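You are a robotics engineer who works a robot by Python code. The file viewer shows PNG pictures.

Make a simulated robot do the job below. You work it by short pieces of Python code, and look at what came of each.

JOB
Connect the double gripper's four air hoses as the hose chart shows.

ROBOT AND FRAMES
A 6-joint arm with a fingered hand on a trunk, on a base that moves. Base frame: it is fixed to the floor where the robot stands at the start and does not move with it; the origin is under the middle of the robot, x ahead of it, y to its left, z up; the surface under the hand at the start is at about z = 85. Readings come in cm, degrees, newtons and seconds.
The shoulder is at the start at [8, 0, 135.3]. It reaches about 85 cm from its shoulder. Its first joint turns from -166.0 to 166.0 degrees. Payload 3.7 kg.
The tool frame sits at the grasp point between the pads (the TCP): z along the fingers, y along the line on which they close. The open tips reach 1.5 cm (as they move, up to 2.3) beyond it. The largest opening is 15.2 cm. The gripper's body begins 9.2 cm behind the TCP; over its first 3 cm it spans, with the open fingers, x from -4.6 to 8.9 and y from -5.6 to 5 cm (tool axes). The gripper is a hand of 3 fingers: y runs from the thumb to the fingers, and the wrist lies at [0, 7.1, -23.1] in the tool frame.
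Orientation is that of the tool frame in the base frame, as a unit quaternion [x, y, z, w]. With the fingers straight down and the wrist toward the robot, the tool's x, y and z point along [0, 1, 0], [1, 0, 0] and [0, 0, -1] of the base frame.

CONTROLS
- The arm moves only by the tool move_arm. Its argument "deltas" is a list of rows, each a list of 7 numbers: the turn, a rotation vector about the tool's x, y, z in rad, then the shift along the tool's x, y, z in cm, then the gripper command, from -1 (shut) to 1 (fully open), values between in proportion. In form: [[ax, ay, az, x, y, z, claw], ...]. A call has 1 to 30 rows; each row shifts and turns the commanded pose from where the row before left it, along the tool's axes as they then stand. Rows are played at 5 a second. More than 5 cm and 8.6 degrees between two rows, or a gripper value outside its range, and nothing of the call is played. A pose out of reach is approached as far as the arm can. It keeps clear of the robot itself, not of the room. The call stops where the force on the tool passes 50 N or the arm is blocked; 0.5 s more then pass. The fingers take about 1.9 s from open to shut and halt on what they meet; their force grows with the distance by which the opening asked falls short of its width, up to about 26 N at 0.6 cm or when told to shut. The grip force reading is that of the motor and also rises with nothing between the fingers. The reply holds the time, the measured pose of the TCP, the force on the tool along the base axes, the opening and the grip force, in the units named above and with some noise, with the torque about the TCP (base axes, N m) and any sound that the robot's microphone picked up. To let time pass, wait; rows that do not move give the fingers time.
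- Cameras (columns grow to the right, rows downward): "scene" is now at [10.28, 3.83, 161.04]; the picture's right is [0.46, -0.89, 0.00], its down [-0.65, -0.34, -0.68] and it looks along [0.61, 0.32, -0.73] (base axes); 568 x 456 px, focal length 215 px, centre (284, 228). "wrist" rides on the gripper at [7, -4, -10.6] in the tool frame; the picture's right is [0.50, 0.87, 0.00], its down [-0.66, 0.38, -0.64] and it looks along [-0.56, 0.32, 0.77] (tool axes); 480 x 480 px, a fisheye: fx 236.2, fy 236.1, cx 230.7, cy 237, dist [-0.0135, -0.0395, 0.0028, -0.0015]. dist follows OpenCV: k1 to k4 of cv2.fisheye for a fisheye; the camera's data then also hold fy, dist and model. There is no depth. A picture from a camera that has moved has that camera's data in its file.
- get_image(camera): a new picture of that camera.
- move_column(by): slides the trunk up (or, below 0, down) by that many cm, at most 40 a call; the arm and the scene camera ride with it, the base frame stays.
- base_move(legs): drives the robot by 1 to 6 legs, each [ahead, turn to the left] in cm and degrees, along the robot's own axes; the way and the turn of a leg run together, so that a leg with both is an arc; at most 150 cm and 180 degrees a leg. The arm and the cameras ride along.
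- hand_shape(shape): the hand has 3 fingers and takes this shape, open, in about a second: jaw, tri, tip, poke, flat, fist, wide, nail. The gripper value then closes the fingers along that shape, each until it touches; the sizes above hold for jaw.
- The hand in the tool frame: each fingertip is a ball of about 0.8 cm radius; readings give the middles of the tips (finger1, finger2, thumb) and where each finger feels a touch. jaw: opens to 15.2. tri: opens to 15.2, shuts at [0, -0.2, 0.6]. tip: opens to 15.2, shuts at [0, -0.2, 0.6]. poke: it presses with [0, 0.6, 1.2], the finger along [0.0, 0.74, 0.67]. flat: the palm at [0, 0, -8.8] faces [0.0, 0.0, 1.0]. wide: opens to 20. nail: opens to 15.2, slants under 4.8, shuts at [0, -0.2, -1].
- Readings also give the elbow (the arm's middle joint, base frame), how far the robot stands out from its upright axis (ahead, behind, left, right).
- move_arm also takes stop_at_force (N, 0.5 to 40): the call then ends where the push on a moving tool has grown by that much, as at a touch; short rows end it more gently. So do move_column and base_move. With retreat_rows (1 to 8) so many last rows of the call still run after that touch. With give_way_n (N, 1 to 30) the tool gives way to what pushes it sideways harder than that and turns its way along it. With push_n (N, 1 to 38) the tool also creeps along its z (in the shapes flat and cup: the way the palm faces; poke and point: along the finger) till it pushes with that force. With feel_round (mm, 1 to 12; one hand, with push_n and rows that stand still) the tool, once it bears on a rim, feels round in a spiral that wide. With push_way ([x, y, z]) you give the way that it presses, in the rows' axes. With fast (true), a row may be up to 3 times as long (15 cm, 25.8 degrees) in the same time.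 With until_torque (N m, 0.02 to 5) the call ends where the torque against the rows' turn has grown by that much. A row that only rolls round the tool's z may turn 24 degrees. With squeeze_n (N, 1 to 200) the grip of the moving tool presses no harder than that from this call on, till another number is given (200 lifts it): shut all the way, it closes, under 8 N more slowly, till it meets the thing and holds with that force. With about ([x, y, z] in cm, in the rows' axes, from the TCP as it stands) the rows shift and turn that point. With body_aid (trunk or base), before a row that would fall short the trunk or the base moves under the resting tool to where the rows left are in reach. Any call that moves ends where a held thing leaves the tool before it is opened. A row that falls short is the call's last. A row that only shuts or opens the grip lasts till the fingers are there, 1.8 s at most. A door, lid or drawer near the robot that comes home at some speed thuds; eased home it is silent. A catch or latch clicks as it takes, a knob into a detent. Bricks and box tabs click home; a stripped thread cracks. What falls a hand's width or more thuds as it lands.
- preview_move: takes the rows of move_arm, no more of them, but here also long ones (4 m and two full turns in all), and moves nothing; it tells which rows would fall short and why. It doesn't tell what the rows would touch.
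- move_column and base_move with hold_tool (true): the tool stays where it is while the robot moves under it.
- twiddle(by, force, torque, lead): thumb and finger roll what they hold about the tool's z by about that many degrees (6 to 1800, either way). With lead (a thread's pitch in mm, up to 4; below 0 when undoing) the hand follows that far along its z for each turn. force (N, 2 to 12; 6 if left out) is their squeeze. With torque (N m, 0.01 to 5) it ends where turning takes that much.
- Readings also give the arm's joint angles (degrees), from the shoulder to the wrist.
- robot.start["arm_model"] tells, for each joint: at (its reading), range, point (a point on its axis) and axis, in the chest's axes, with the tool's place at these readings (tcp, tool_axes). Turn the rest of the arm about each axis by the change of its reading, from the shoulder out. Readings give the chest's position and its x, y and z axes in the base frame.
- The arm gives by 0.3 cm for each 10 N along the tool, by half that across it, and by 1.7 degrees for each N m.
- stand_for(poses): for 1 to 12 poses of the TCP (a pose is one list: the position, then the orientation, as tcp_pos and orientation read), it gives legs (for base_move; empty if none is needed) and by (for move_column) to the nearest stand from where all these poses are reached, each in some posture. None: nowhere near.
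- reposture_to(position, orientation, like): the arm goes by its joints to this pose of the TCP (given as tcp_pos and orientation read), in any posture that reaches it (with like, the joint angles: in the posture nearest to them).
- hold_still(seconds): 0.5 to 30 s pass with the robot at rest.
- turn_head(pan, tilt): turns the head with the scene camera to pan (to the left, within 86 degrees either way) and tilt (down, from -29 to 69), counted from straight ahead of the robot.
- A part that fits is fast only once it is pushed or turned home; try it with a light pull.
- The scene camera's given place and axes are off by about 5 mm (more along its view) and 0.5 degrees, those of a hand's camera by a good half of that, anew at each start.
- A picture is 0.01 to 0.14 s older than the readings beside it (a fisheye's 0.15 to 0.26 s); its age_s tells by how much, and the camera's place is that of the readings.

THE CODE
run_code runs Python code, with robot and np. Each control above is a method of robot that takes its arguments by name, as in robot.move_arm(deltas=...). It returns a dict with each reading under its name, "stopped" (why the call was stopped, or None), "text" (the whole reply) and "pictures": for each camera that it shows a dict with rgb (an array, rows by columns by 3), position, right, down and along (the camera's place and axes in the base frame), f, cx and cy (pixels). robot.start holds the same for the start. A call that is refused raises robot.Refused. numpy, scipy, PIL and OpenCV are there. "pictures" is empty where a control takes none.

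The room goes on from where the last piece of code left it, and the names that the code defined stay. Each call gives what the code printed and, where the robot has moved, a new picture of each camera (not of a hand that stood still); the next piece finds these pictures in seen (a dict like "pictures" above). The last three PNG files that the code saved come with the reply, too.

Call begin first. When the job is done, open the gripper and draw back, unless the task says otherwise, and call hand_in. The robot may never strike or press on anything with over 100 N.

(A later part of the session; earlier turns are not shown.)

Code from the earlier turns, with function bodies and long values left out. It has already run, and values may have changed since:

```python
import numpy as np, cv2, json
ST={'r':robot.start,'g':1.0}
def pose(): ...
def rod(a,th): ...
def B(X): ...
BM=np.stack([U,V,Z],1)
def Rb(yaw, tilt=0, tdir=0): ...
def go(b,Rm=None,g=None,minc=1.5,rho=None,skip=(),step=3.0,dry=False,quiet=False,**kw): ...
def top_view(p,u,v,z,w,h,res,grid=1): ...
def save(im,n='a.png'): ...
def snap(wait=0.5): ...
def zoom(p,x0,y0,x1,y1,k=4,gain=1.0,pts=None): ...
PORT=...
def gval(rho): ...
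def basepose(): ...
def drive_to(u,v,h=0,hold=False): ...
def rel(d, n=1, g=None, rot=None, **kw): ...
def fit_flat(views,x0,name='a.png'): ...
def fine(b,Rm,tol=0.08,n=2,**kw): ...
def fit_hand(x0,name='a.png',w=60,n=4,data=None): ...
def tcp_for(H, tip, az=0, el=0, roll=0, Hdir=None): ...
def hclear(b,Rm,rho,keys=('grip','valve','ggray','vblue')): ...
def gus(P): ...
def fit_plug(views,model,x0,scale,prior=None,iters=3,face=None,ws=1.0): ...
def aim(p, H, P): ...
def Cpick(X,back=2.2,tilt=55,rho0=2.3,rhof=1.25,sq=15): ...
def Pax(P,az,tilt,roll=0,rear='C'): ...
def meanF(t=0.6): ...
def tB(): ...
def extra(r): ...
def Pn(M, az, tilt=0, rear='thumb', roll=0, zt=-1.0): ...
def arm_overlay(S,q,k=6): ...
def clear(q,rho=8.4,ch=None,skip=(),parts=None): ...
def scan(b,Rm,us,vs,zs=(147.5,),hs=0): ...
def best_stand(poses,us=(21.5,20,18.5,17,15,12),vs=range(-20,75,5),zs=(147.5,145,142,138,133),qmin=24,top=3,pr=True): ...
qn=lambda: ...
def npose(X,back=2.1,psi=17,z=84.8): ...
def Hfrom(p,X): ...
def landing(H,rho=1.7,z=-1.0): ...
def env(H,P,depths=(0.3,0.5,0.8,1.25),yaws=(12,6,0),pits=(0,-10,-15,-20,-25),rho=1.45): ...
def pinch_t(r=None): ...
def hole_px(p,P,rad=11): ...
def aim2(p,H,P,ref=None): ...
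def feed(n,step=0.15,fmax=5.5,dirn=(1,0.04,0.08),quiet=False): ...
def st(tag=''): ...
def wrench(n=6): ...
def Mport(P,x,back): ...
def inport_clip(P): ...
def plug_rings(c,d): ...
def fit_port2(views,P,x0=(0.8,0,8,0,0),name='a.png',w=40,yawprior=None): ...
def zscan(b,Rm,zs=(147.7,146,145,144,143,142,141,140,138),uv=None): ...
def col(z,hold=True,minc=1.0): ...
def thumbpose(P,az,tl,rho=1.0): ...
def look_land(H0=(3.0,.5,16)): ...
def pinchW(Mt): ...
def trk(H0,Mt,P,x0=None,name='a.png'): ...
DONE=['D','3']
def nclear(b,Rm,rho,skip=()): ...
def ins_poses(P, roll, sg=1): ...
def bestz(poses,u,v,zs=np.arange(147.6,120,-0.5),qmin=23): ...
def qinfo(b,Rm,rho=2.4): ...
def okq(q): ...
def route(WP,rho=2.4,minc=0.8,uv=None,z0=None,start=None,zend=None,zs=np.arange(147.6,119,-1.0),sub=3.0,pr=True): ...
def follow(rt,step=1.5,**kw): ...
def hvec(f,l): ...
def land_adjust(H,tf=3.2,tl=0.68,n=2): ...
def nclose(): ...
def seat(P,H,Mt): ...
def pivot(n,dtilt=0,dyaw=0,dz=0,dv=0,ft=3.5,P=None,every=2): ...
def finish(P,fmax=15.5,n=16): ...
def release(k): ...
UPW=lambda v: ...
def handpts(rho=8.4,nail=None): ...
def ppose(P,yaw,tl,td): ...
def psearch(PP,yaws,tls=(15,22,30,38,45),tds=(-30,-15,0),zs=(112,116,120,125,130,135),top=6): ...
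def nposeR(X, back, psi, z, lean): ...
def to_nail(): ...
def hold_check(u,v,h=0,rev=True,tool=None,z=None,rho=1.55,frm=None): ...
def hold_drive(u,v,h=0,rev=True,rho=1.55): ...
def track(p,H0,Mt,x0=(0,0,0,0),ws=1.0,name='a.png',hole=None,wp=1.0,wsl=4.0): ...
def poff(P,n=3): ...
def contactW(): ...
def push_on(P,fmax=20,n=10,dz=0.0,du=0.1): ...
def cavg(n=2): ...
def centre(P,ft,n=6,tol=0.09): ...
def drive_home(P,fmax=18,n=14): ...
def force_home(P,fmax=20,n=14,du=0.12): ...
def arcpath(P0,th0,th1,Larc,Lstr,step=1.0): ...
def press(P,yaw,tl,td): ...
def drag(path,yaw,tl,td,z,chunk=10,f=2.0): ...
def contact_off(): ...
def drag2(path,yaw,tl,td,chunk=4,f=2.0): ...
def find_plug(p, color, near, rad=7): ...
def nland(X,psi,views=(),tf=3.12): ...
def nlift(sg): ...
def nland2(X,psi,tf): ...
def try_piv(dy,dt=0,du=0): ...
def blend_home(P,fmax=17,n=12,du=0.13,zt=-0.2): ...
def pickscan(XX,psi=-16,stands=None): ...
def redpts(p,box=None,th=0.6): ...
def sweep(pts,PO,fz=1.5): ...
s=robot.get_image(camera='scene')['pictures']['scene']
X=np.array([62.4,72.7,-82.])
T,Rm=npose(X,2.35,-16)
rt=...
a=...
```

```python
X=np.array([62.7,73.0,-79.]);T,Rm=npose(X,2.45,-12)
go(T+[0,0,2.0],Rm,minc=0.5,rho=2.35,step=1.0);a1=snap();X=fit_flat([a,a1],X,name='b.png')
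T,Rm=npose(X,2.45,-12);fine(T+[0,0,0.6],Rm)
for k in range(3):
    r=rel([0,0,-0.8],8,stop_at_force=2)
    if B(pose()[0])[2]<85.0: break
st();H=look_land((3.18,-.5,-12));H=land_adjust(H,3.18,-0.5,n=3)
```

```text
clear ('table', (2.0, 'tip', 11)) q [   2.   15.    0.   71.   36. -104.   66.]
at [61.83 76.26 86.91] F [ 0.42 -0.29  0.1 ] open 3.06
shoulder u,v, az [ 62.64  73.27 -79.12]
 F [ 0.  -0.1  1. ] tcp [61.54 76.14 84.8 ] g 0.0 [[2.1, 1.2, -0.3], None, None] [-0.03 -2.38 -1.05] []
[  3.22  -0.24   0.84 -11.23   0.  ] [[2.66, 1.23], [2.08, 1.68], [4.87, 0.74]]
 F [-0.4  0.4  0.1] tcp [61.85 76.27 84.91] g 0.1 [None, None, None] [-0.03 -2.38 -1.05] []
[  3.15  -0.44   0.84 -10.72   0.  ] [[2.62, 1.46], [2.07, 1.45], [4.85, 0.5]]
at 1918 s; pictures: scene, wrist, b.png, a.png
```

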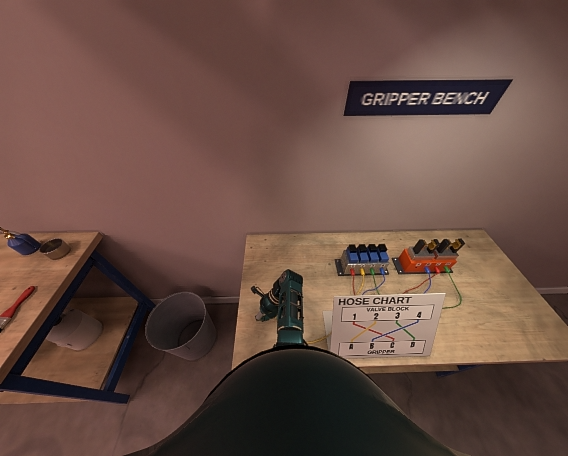

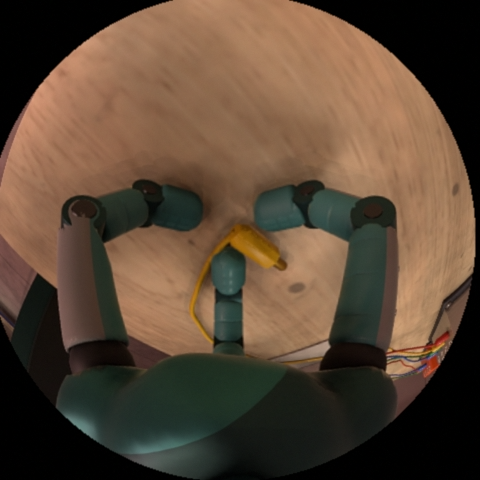

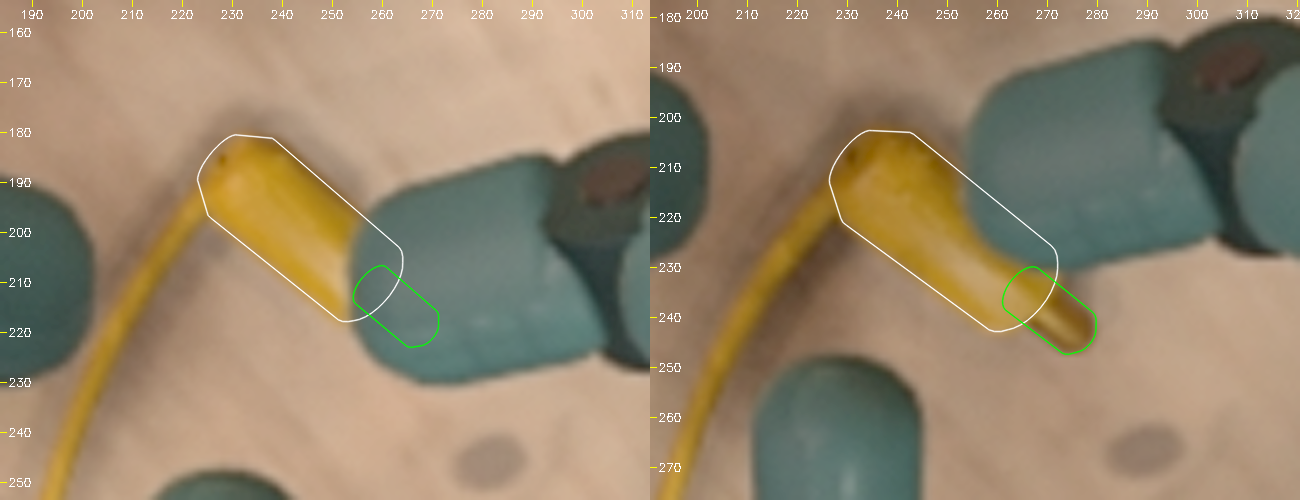

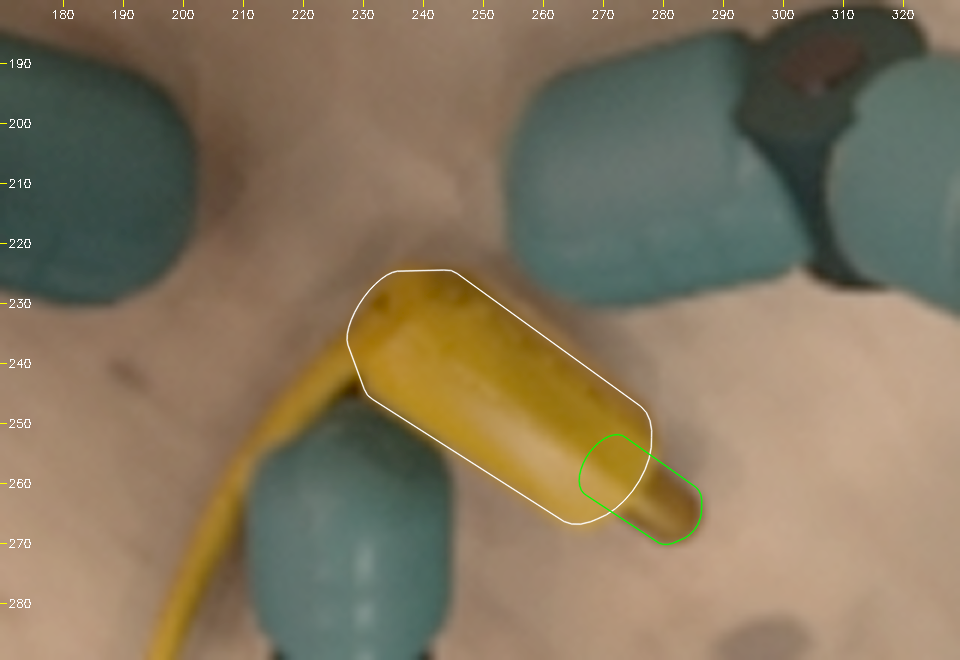

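```python
rel([0,0,0],5,g=gval(1.92),squeeze_n=4,push_n=1.5);st('stage1');H=look_land((3.15,-.45,-11))
```

```text
stage1 F [ 0.5 -0.1  1.4] tcp [61.81 76.27 84.83] g 0.1 [None, [-1.7, 1.0, -0.2], [0.0, -1.8, -0.2]] [ 0.   -1.91 -0.96] []
[  2.82  -0.34   0.84 -11.74   0.  ] [[2.29, 1.38], [1.69, 1.52], [4.49, 0.61]]
at 1921 s; pictures: scene, wrist, a.png
```

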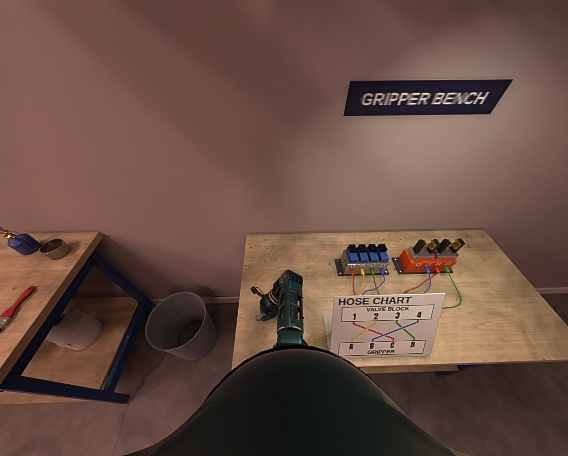

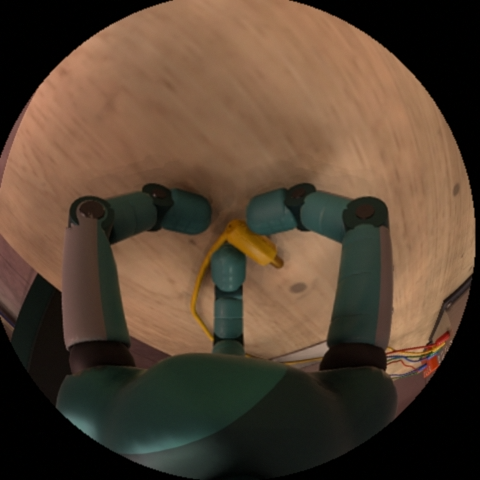

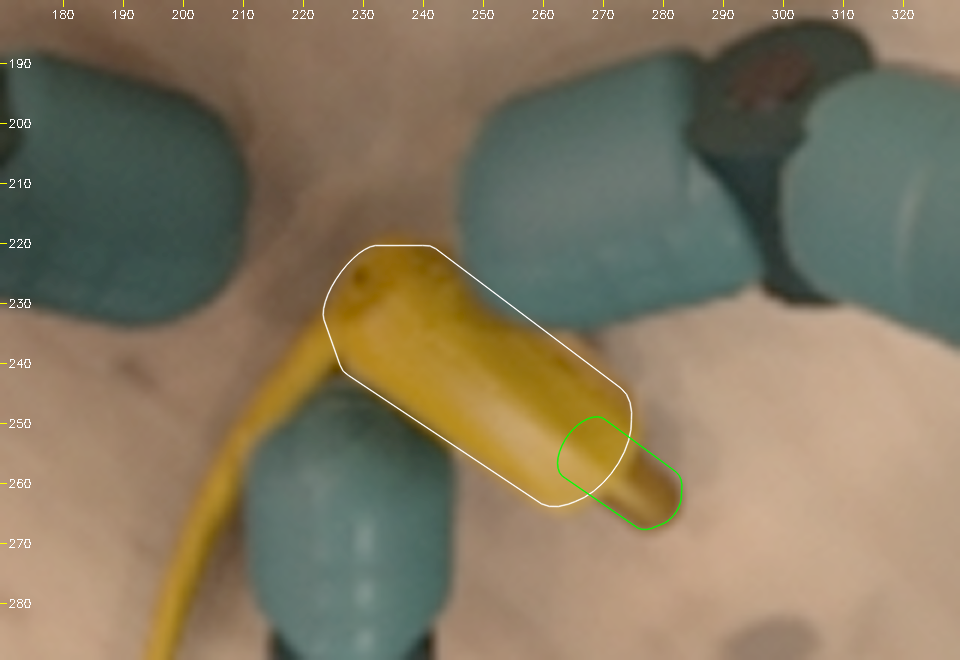

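```python
rel([0,0,0],5,g=gval(1.48),squeeze_n=4,push_n=1.5);st('stage2');H=look_land((2.7,-.35,-11))
rel([0,0,0.9],3);st('lift')
rel([1.0,0,0],8,rot=np.array([0,0,32.]));st('turned');print(ST['r']['joint angles'])
for k in range(2):
    rel([0,0,-0.9],8,stop_at_force=1.2)
    if B(pose()[0])[2]<84.9: break
st('down')
rel([0,0,0],5,g=gval(2.1),squeeze_n=200);st('open');H=look_land((2.8,-.3,-9))
```

```text
stage2 F [ 0.1  0.1 -0.2] tcp [61.81 76.26 84.79] g 0.1 [[0.7, 0.7, -1.0], [-0.7, 0.9, -1.1], None] [-0.06 -1.3  -1.13] []
[ 2.67 -0.26  0.84 -6.96  0.  ] [[2.02, 1.51], [1.66, 1.43], [4.37, 0.32]]
lift F [ 0.  -0.2 -0.2] tcp [61.84 76.37 85.63] g 0.0 [[0.7, 0.7, -1.0], [-0.7, 0.9, -1.0], None] [-0.02 -1.49 -0.98] []
turned F [0.  0.2 0. ] tcp [62.72 76.34 85.58] g 0.1 [[0.6, 0.6, -1.0], [-0.7, 0.8, -1.0], None] [-0.02 -1.49 -0.98] []
[-1.7, 23.0, 0.0, 55.4, 23.4, -111.1, 37.1]
down F [-0.1 -0.   0.8] tcp [62.76 76.35 84.88] g 0.1 [[0.7, 0.7, -0.9], [-0.8, 0.8, -1.0], None] [-0.02 -1.49 -0.98] []
open F [-0.  -0.1  0.7] tcp [62.76 76.35 84.86] g 0.1 [[1.8, 1.0, -0.2], None, None] [-0.06 -2.14 -0.98] []
[ 2.71 -0.25  0.84 -8.43  0.  ] [[2.09, 1.44], [1.66, 1.5], [4.4, 0.43]]
at 1932 s; pictures: scene, wrist, a.png
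```

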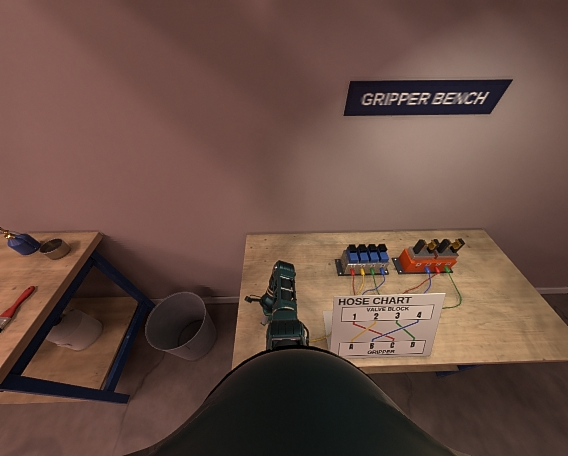

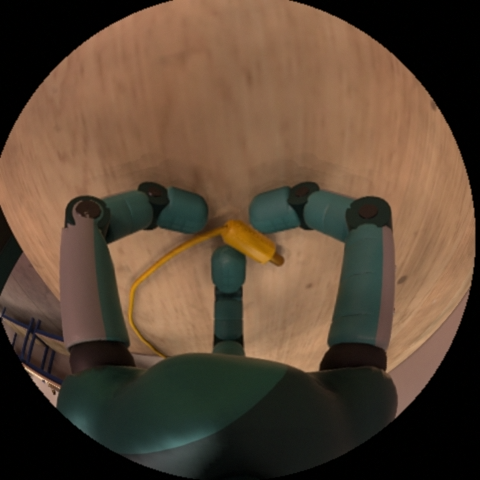

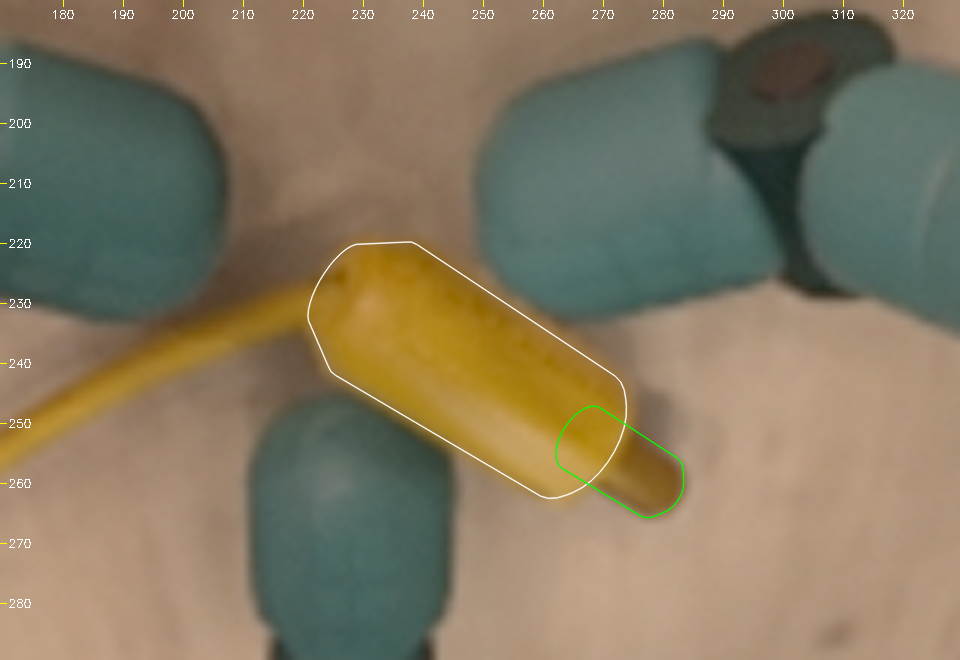

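```python
H=land_adjust(H,3.24,-0.36,n=3)
rel([0,0,0],5,g=gval(1.48),squeeze_n=4,push_n=1.5);st('stage2');st();H=look_land((3.2,-.35,-8))
rel([0,0,2.5],5);st('lift')
H=fit_hand([3.15,-0.3,.88,-7,0]);Mt=pinch_t();print(Mt)
```

```text
F [0.3 0.1 0.1] tcp [62.38 76.95 84.89] g 0.0 [[1.8, 1.2, -0.2], None, None] [-0.06 -2.14 -0.98] []
[ 3.33 -0.39  0.84 -8.27  0.  ] [[2.72, 1.5], [2.3, 1.43], [5.04, 0.37]]
 F [ 0.5 -0.3  0.2] tcp [62.54 76.63 84.74] g 0.1 [None, None, None] [-0.06 -2.14 -0.98] []
[ 3.12 -0.31  0.84 -8.03  0.  ] [[2.5, 1.46], [2.08, 1.47], [4.81, 0.4]]
 F [0.3 0.5 1. ] tcp [62.37 76.83 84.91] g 0.0 [None, None, [-0.1, -2.1, -0.3]] [-0.06 -2.14 -0.98] []
[ 3.24 -0.35  0.84 -8.03  0.  ] [[2.62, 1.48], [2.21, 1.45], [4.94, 0.38]]
stage2 F [-0.2 -0.2 -0.4] tcp [62.44 76.74 84.79] g 4.0 [[0.7, 0.7, -1.1], [-0.7, 0.9, -1.1], None] [ 0.03 -1.46 -1.07] []
 F [0.2 0.3 0.1] tcp [62.44 76.74 84.79] g 4.1 [[0.7, 0.8, -1.1], [-0.7, 0.8, -1.1], None] [ 0.03 -1.46 -1.07] []
[ 3.21 -0.3   0.84 -5.13  0.  ] [[2.51, 1.56], [2.25, 1.39], [4.92, 0.21]]
lift F [-0.1  0.3 -0. ] tcp [62.45 76.82 87.23] g 3.7 [[0.7, 0.6, -1.0], [-0.7, 0.9, -1.1], None] [ 0.03 -1.46 -1.07] []
shoulder f,l,u, yaw, pitch [ 3.17 -0.31  0.77 -7.27 -4.38] | contacts behind shoulder [2.59 2.2 ] off axis [0.01 0.01 0.15] tip [ 4.4  -0.47  0.68] thumb None
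[-0.01  0.8  -1.15]
at 1950 s; pictures: scene, wrist, a.png
```

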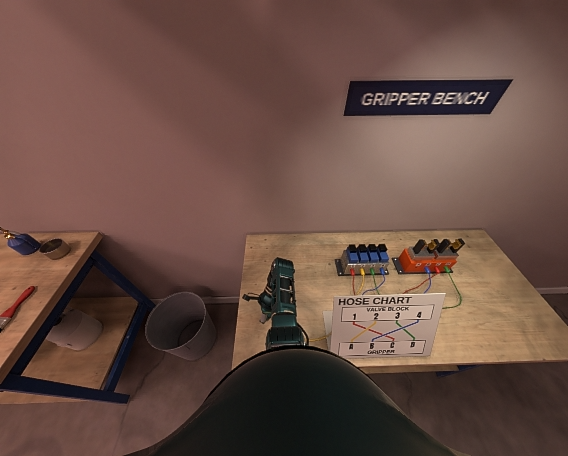

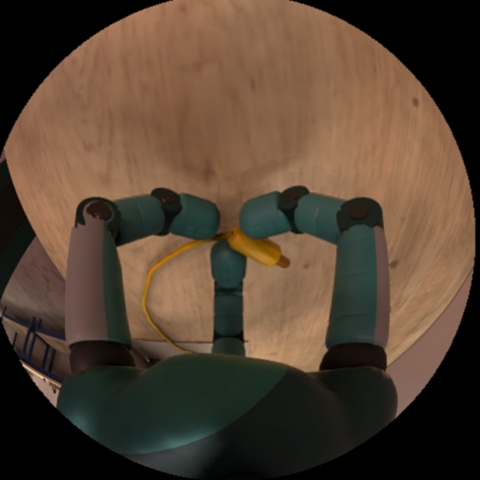

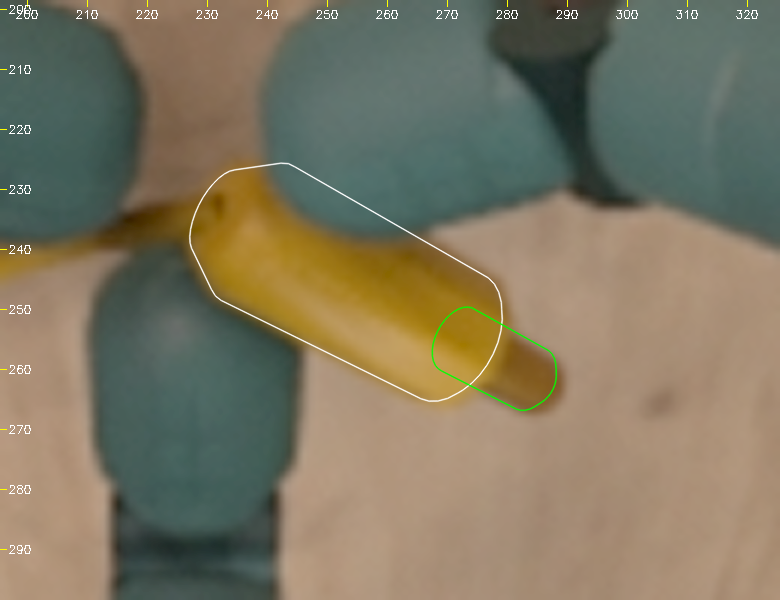

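```python
rt=route([([66,76,89.5],Rb(-30,12,0)),([72,73,94],Rb(-12,28,0)),([76,66,97],Rb(-5,36,0)),([76,60,98],Rb(0,39,0))],rho=1.55,zend=147.6)
if rt: follow(rt,step=1.0)
st();s=robot.get_image(camera='scene')['pictures']['scene']
save(zoom(s,220,220,470,380,4,1.3),'a.png')
print(hold_check(20.2,38))
```

```text
no route
[([62.0, 77.0, 87.0], np.float64(10.0), [147.38, 147.38]), ([64.0, 76.0, 88.0], np.float64(-99.0), None), ([66.0, 76.0, 90.0], np.float64(12.0), [147.6, 147.6]), ([68.0, 75.0, 91.0], np.float64(13.2), [147.6, 147.6]), ([70.0, 74.0, 92.0], np.float64(13.5), [147.38, 147.6]), ([72.0, 73.0, 94.0], np.float64(13.1), [146.6, 147.6]), ([73.0, 71.0, 95.0], np.float64(11.2), [146.6, 147.6]), ([75.0, 68.0, 96.0], np.float64(9.5), [145.6, 147.6]), ([76.0, 66.0, 97.0], np.float64(8.0), [145.6, 147.6]), ([76.0, 64.0, 97.0], np.float64(6.5), [144.6, 147.6]), ([76.0, 62.0, 98.0], np.float64(5.0), [144.6, 147.6]), ([76.0, 60.0, 98.0], np.float64(3.8), [143.6, 147.6])]
 F [ 0.1  0.2 -0.3] tcp [62.45 76.82 87.23] g 4.0 [[0.7, 0.7, -1.1], [-0.6, 0.9, -1.1], None] [ 0.03 -1.46 -1.07] []
[(61, -115, 10.0), (59, -115, 10.0), (50, -113, 10.0), (32, -106, 10.0), None, None, None, None, None, None, None, None, None, None, None]
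(False, [[0, 94.04298402720292], [-34.549292667550446, 0], [0, -92.26535886858551]])
at 1950 s; pictures: scene, wrist, a.png
```

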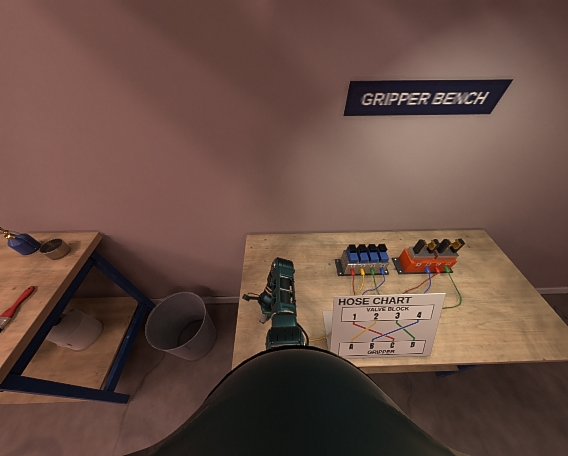

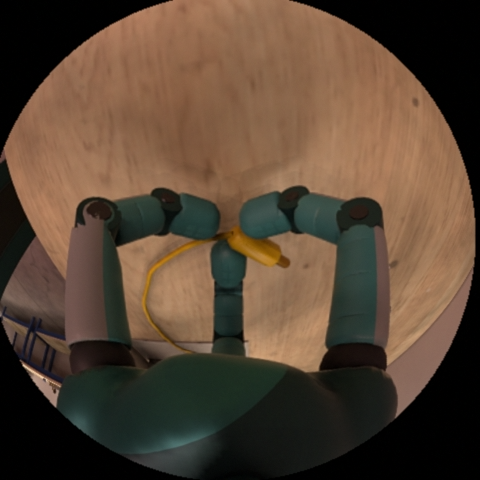

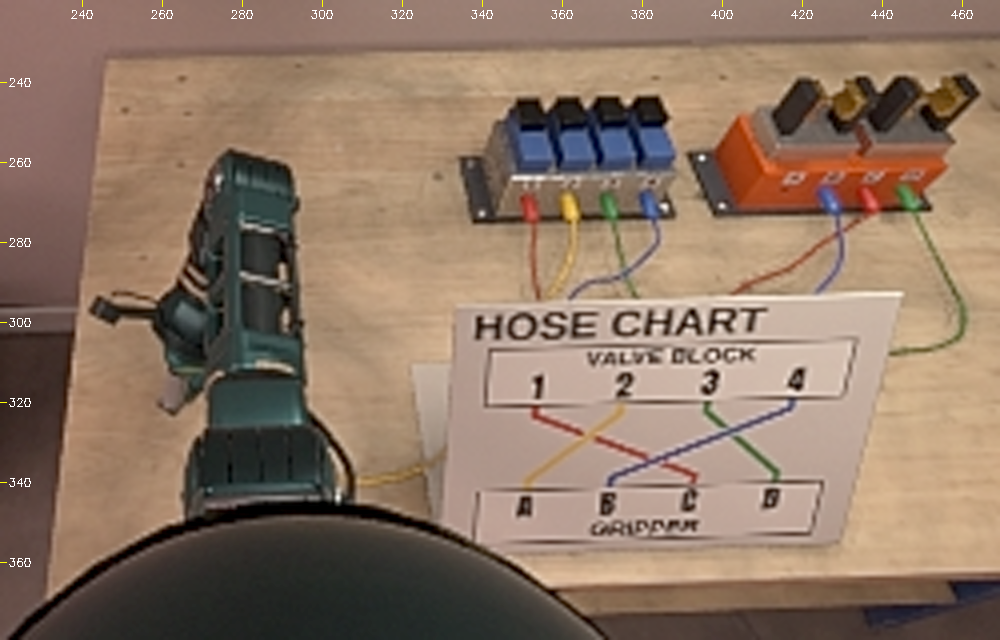

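```python
rt=route([([66,76,87.8],Rb(-38,10,0)),([69,75,90.5],Rb(-25,21,0)),([72,73,94],Rb(-12,29,0)),([76,66,97],Rb(-5,36,0)),([76,60,98],Rb(0,39,0))],rho=1.55,zend=147.6)
if rt: follow(rt,step=1.0)
st();s=robot.get_image(camera='scene')['pictures']['scene']
save(zoom(s,220,220,470,380,4,1.3),'a.png')
print(hold_check(20.2,38))
```

```text
route ok; trunk [(11, 147.6)] min arm room 3.8 hand room (12.35, 'vblue') (9, None)
column 147.38 clear 4.8 None [75.84 62.   97.61] [12.8, 20.9, 0.0, 84.0, 0.3, -107.1, -13.1]
at [75.88 59.82 97.99] [15.6, 21.7, 0.0, 83.3, 0.0, -106.2, -17.1] chest 147.38 [array([ 0.71,  0.76, -1.01]), array([-0.78,  0.82, -1.06]), None]
 F [ 0.  -0.2 -0.3] tcp [75.87 59.82 97.99] g 0.0 [[0.6, 0.7, -1.1], [-0.7, 0.8, -1.0], None] [-0.07 -1.54 -1.02] []
[(83, -106, 3.7), (78, -104, 3.7), (70, -100, 3.7), (57, -95, 3.7), (39, -86, 3.7), (39, -86, 3.7), (56, -95, 3.7), (64, -98, 3.7), (64, -98, 3.7), (59, -96, 3.7), (59, -96, 3.7), (70, -100, 3.7), (76, -103, 3.7), (78, -104, 3.7), (76, -103, 3.7)]
(True, [[0, 94.06503799502423], [-34.54447872455386, 0], [0, -92.28741283640682]])
at 1959 s; pictures: scene, wrist, a.png
```

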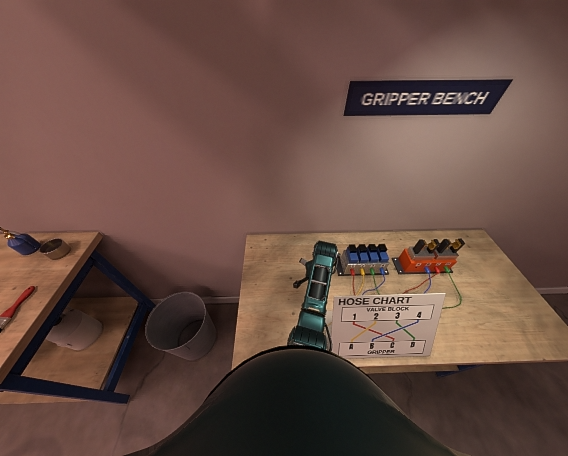

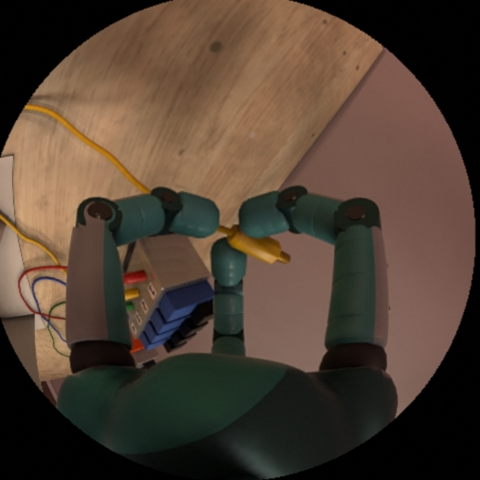

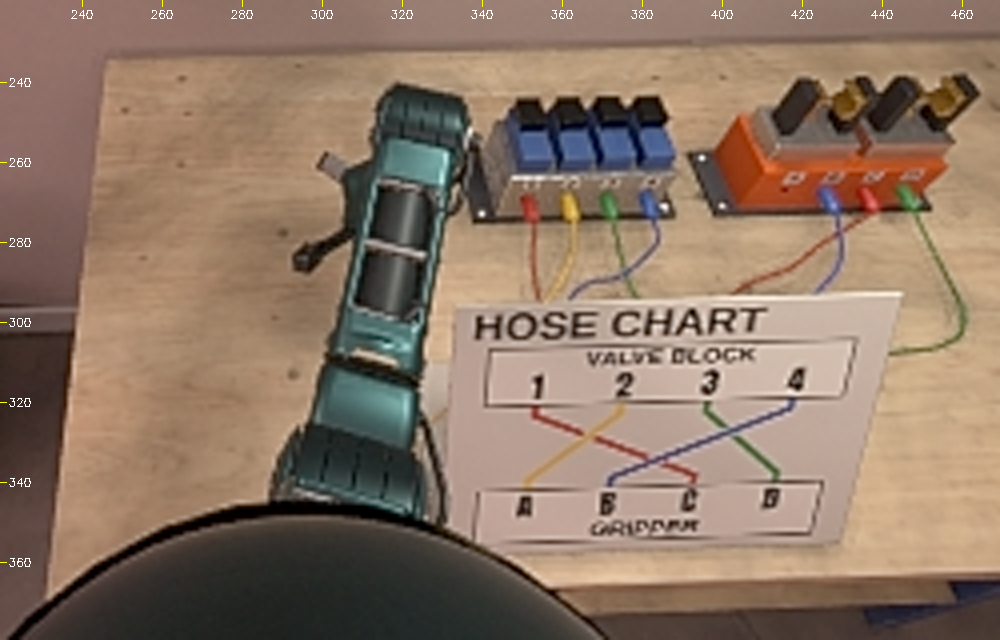

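```python
hold_drive(20.2,38)
rt=route([([79,58,108],Rb(0,58,0)),([78,52,118],Rb(0,72,0)),([74,42,121],Rb(0,77,0))],rho=1.55)
if rt: follow(rt,step=1.0)
st();s=robot.get_image(camera='scene')['pictures']['scene']
save(zoom(s,180,220,420,370,4,1.3),'b.png')
```

```text
[(83, -106, 3.7), (78, -104, 3.7), (70, -100, 3.7), (57, -95, 3.7), (39, -86, 3.7), (39, -86, 3.7), (56, -95, 3.7), (64, -98, 3.7), (64, -98, 3.7), (59, -96, 3.7), (59, -96, 3.7), (70, -100, 3.7), (76, -103, 3.7), (78, -104, 3.7), (76, -103, 3.7)]
None [20.6 37.5 -0.3] tool moved [ 0.35 -0.56  0.04] [-29.8, 25.7, 0.0, 76.4, 0.5, -102.8, 30.6] 147.44 [] [array([ 0.7 ,  0.68, -0.92]), array([-0.65,  0.79, -0.93]), None]
route ok; trunk [] min arm room 3.6 hand room (11.72, 'vblue') (9, None)
at [ 74.04  42.06 120.95] [-10.5, 5.7, 0.0, 138.5, -6.2, -107.8, 6.4] chest 147.44 [array([ 0.69,  0.65, -0.97]), array([-0.67,  0.81, -1.04]), None]
 F [ 0.  -0.  -0.2] tcp [ 74.07  42.1  120.95] g 0.1 [[0.8, 0.7, -1.0], [-0.7, 0.9, -1.0], None] [-0.07 -1.54 -1.02] []
at 2005 s; pictures: scene, wrist, b.png
```

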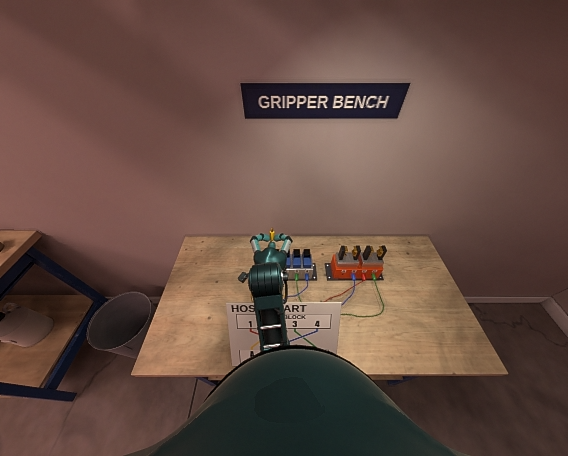

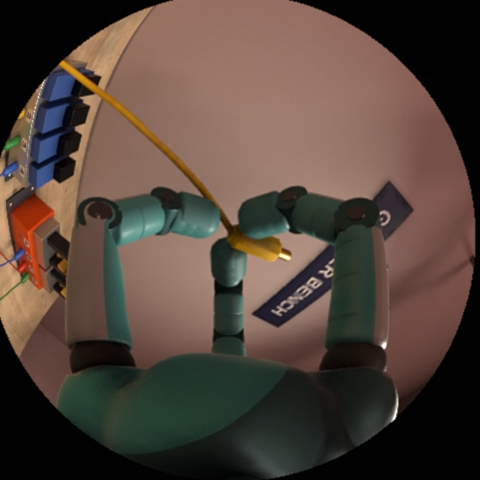

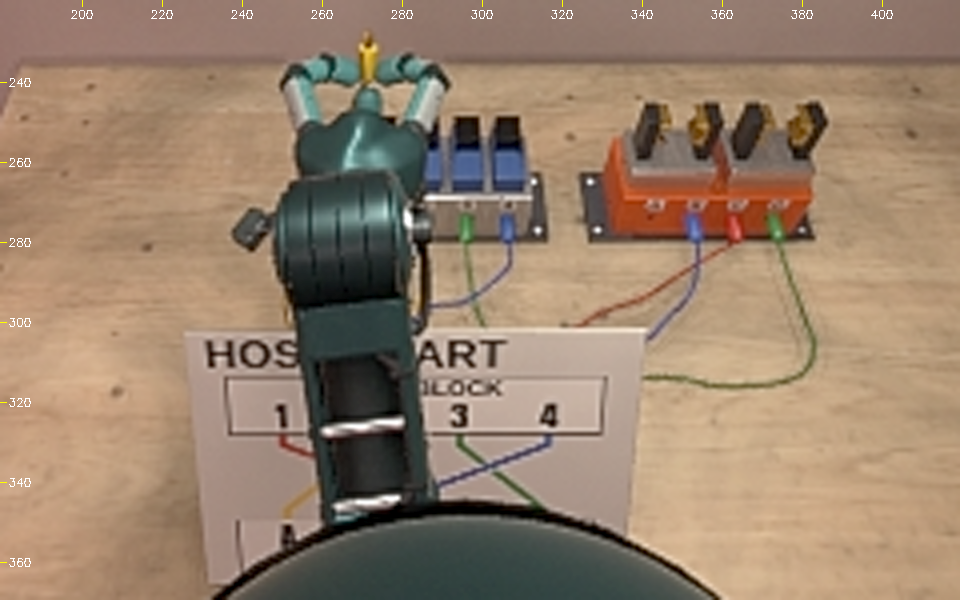

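```python
rt=route([([72,30,120],Rb(0,76,0)),([72,17,114],Rb(0,68,0))],rho=1.55)
if rt: follow(rt,step=1.0,stop_at_force=3)
st();s=robot.get_image(camera='scene')['pictures']['scene']
save(zoom(s,180,220,420,370,4,1.3),'b.png')
print(hold_check(20.2,16))
```

```text
route ok; trunk [] min arm room 3.1 hand room (13.99, 'gjaw') (9, None)
at [ 72.03  16.91 114.17] [39.8, 11.2, 0.0, 119.8, 18.6, -107.6, -30.8] chest 147.44 [array([ 0.72,  0.71, -1.05]), array([-0.7 ,  0.74, -1.  ]), None]
 F [ 0.2 -0.2 -0.1] tcp [ 72.03  16.92 114.14] g 0.0 [[0.7, 0.7, -1.0], [-0.7, 0.8, -1.1], None] [-0.07 -1.54 -1.02] []
[(120, -107, 3.2), (114, -106, 3.2), (107, -104, 3.2), (100, -101, 3.2), (93, -20, 3.2), (93, -20, 3.2), (101, -23, 3.2), (108, -101, 3.2), (113, -102, 3.2), (116, -102, 3.2), (116, -102, 3.2), (123, -104, 3.2), (128, -105, 3.2), (132, -106, 3.2), (133, -106, 3.2)]
(True, [[0, 89.07586316669853], [-21.47617293966019, 0], [0, -88.85379489583443]])
at 2016 s; pictures: scene, wrist, b.png
```

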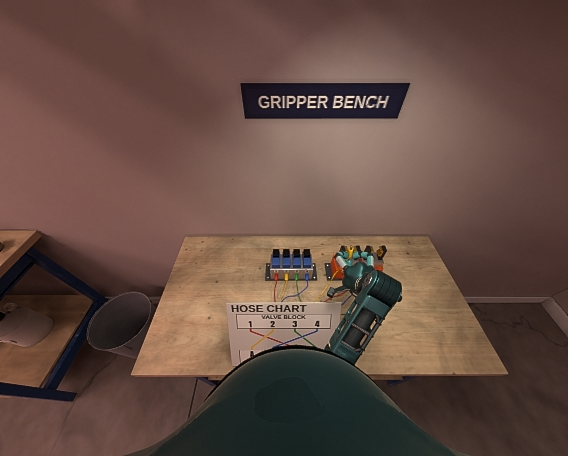

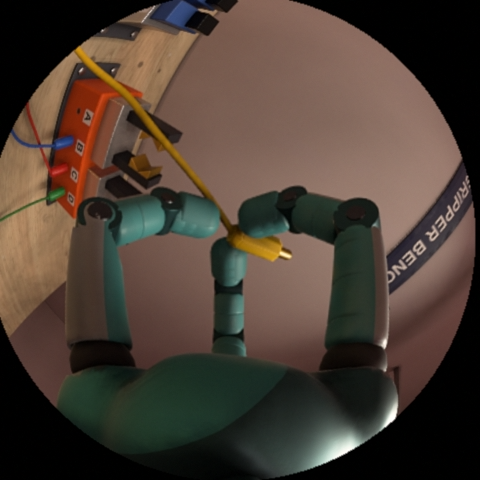

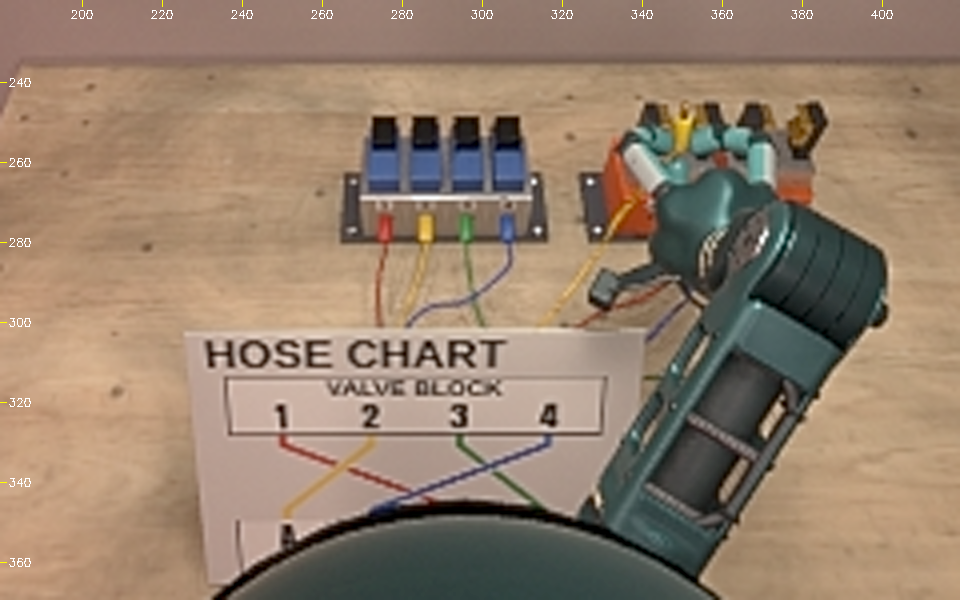

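```python
ST['roll']=-12;ST['P']=P=np.array(PORT['A'],float);print(P)
for uu in (19.5,20.5):
  for vv in (6,10,14,18): print(uu,vv,bestz(ins_poses(P,-12,-1),uu,vv,qmin=28))
rt=route([([76,16,109],Rb(0,59,0))],rho=1.55)
if rt: follow(rt,step=1.0)
print(hold_check(20.2,12))
```

```text
[79.35 12.69 90.05]
19.5 6 (144.6, 3.3, [28, 57, 52])
19.5 10 (145.6, 2.6, [30, 57, 52])
19.5 14 (146.1, 1.8, [31, 57, 53])
19.5 18 (146.6, 1.4, [29, 56, 52])
20.5 6 (146.1, 3.6, [28, 56, 52])
20.5 10 (147.1, 2.9, [29, 56, 52])
20.5 14 (147.6, 2.2, [30, 57, 52])
20.5 18 (147.6, 1.5, [32, 57, 53])
route ok; trunk [] min arm room 2.3 hand room (8.18, 'gjaw') (9, None)
at [ 75.98  15.98 109.04] [34.6, 17.8, 0.0, 103.9, 11.5, -105.3, -30.4] chest 147.44 [array([ 0.79,  0.69, -1.04]), array([-0.67,  0.76, -0.94]), None]
[(104, -105, 2.5), (98, -103, 2.5), (90, -101, 2.6), (81, -97, 2.6), (72, -15, 2.6), (72, -15, 2.6), (83, -96, 2.6), (91, -98, 2.6), (97, -100, 2.6), (99, -100, 2.6), (99, -100, 2.6), (107, -103, 2.6), (113, -105, 2.6), (116, -106, 2.6), (117, -106, 2.5)]
(True, [[0, 89.18482145885963], [-25.473630586217947, 0], [0, -88.96275318799553]])
at 2018 s; pictures: scene, wrist
```

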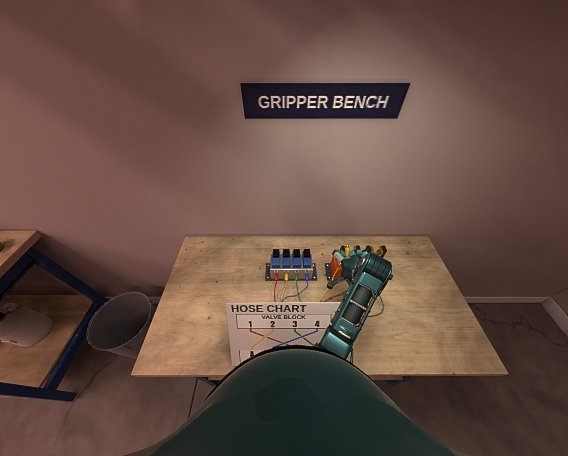

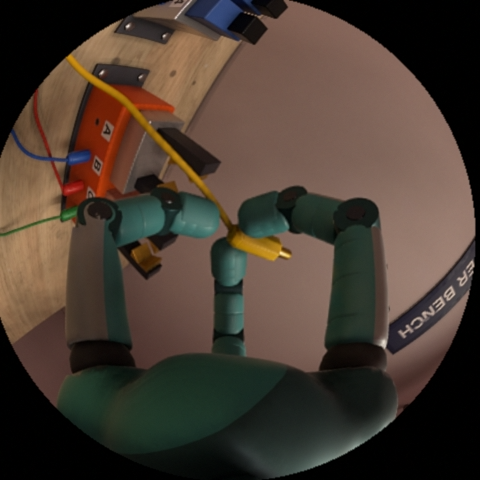

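```python
rt=route([([78,14.5,109],Rb(0,59,0))],rho=1.55)
if rt: follow(rt,step=1.0)
hold_drive(20.5,8)
st();u,v,h=basepose();bz=bestz(ins_poses(P,-12,-1),u,v,qmin=28);print(bz)
H1=track(snap(),H,Mt)
```

```text
route ok; trunk [] min arm room 2.5 hand room (6.49, 'gjaw') (9, None)
at [ 78.05  14.39 108.81] [34.3, 22.2, 0.0, 97.1, 10.7, -103.7, -30.4] chest 147.44 [array([ 0.7 ,  0.59, -1.1 ]), array([-0.66,  0.79, -1.  ]), None]
[(97, -103, 4.5), (91, -101, 4.5), (82, -98, 4.5), (71, -93, 4.5), (60, -21, 4.5), (60, -21, 4.5), (76, -94, 4.5), (86, -97, 4.5), (92, -99, 4.5), (94, -99, 4.5), (94, -99, 4.5), (102, -102, 4.5), (108, -105, 4.5), (112, -106, 4.5), (112, -106, 4.5)]
None [20.   8.4 -1.5] tool moved [-0.02 -0.61  0.06] [-11.4, 12.9, 0.0, 111.5, -3.7, -106.1, 9.1] 147.36 [] [array([ 0.69,  0.76, -0.98]), array([-0.76,  0.75, -0.95]), None]
 F [ 0.   0.3 -0. ] tcp [ 78.04  13.8  108.87] g 0.1 [[0.7, 0.9, -1.0], [-0.8, 0.8, -1.0], None] [-0.07 -1.54 -1.02] []
(146.1, 3.1, [28, 56, 52])
dyaw, dpitch, slide, rise [ 7.31 -5.16 -0.02 -0.14] H [ 3.13 -0.    0.43  0.04 -9.54]
at 2056 s; pictures: scene, wrist, a.png
```

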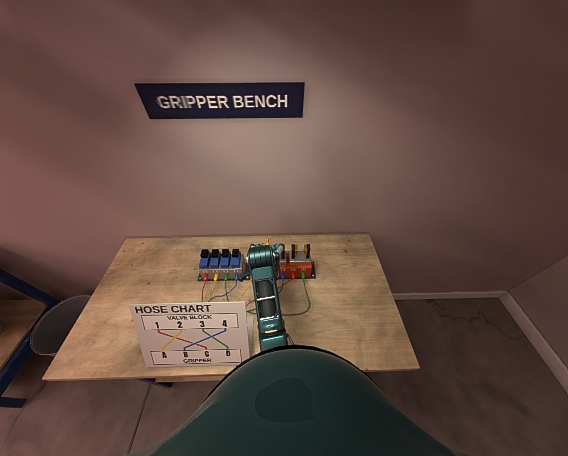

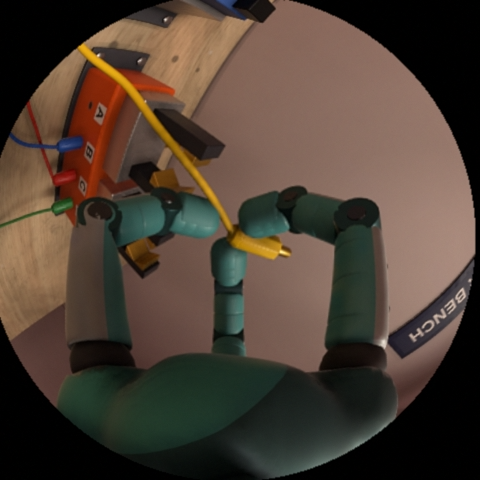

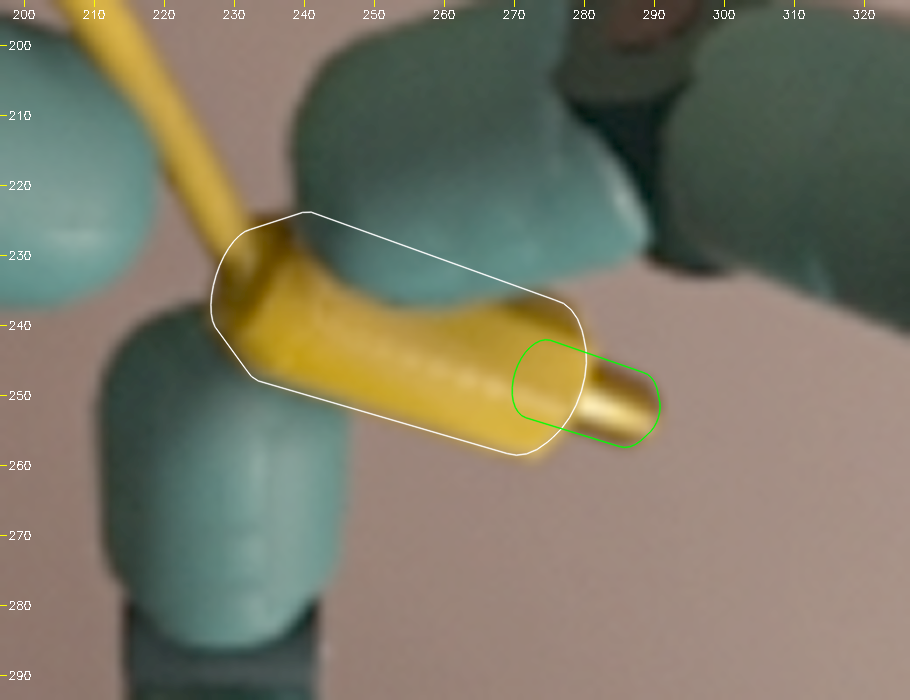

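```python
rt=route([([75,10,103],Rb(0,48,0)),([74,10,95.5],Rb(0,32,0)),([73.5,11.5,92.3],Rb(0,22,0)),([73.2,12.6,91.3],BM@rod(np.array([1.,0,0]),np.radians(-8))@BM.T@Rb(2,18,0))],rho=1.55,minc=1.5)
if rt:
    follow(rt,stop_at_force=4);st()
    H=fit_hand([3.15,0,.4,0,-11]);Mt=pinch_t();print(Mt)
```

```text
route ok; trunk [] min arm room 2.4 hand room (3.66, 'grip') (2.88, 'B')
at [73.31 12.62 91.24] [-11.8, 28.8, 0.0, 59.8, -5.3, -111.7, 9.1] chest 147.36 [array([ 0.63,  0.8 , -1.  ]), array([-0.78,  0.8 , -0.96]), None]
 F [-0.1 -0.2 -0.5] tcp [73.32 12.65 91.07] g 0.1 [[0.8, 0.8, -1.0], [-0.7, 0.9, -0.9], None] [-0.07 -1.54 -1.02] []
shoulder f,l,u, yaw, pitch [  3.13  -0.02   0.33  -1.16 -10.93] | contacts behind shoulder [2.46 2.38] off axis [ 0.04 -0.02  0.2 ] tip [ 4.36 -0.05  0.09] thumb None
[-0.03  0.82 -0.99]
at 2067 s; pictures: scene, wrist, a.png
```

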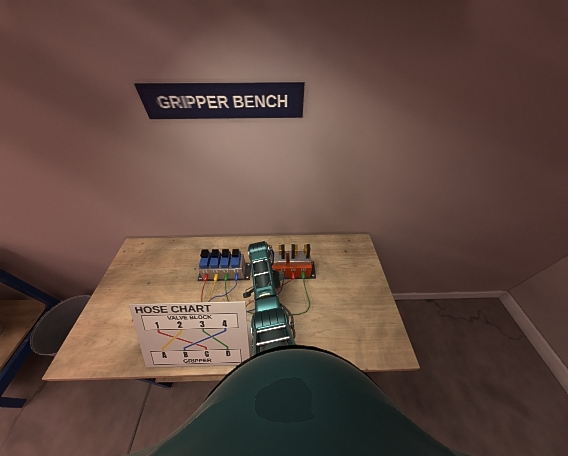

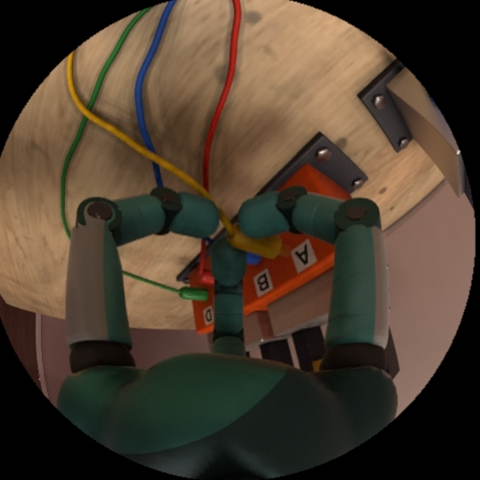

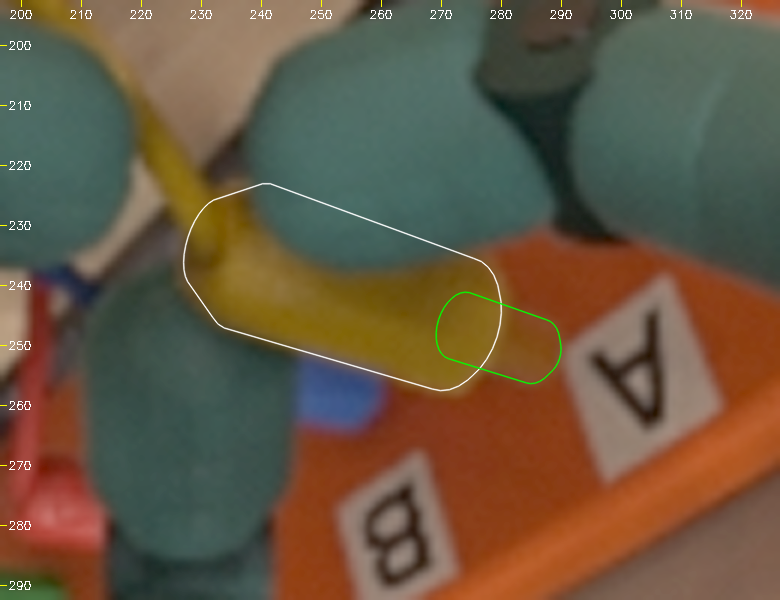

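```python
b,Rm=tcp_for(H,P+[-1.8,0,0],roll=-12,Hdir=(-1,-17));print(b,hclear(b,Rm,1.55),nclear(b,Rm,1.55))
b2,Rm2=tcp_for(H,P+[1.25,0,0],roll=-12,Hdir=(-1,-17));print(b2,hclear(b2,Rm2,1.45),nclear(b2,Rm2,1.45));zscan(b2,Rm2,zs=(147.4,146.8,146.2,145.6))
rt=route([(b,Rm)],rho=1.55,zend=146.4);follow(rt,stop_at_force=4);st()
a=snap();H1=track(a,H,Mt,hole=P)
```

```text
[73.41 12.39 88.72] (3.26, 'grip', 16) (1.07, 'B', 13)
[76.46 12.39 88.72] (0.29, 'grip', 15) (0.17, 'B', 13)
[(147.4, 22, -92, 4.5), (146.8, 28, -96, 4.5), (146.2, 33, -99, 4.5), (145.6, 36, -101, 4.5)]
route ok; trunk [(0, 146.4)] min arm room 3.6 hand room (3.26, 'grip') (1.07, 'B')
column 146.63 clear 4.7 None [73.32 12.65 91.08] [-11.7, 28.4, 0.0, 62.2, -5.3, -113.8, 8.8]
at [73.54 12.31 88.83] [-12.9, 31.9, 0.0, 50.1, -6.9, -107.2, 12.6] chest 146.64 [array([ 0.72,  0.88, -1.1 ]), array([-0.63,  0.85, -0.96]), None]
 F [-0.   0.1 -0.2] tcp [73.52 12.31 88.85] g 0.0 [[0.7, 0.8, -1.0], [-0.7, 0.8, -1.0], None] [-0.07 -1.54 -1.02] []
dyaw, dpitch, slide, rise [ 1.14  1.12 -0.01  0.05] H [ 3.14  0.02  0.42 -0.02 -9.81]
at 2071 s; pictures: scene, wrist, a.png
```

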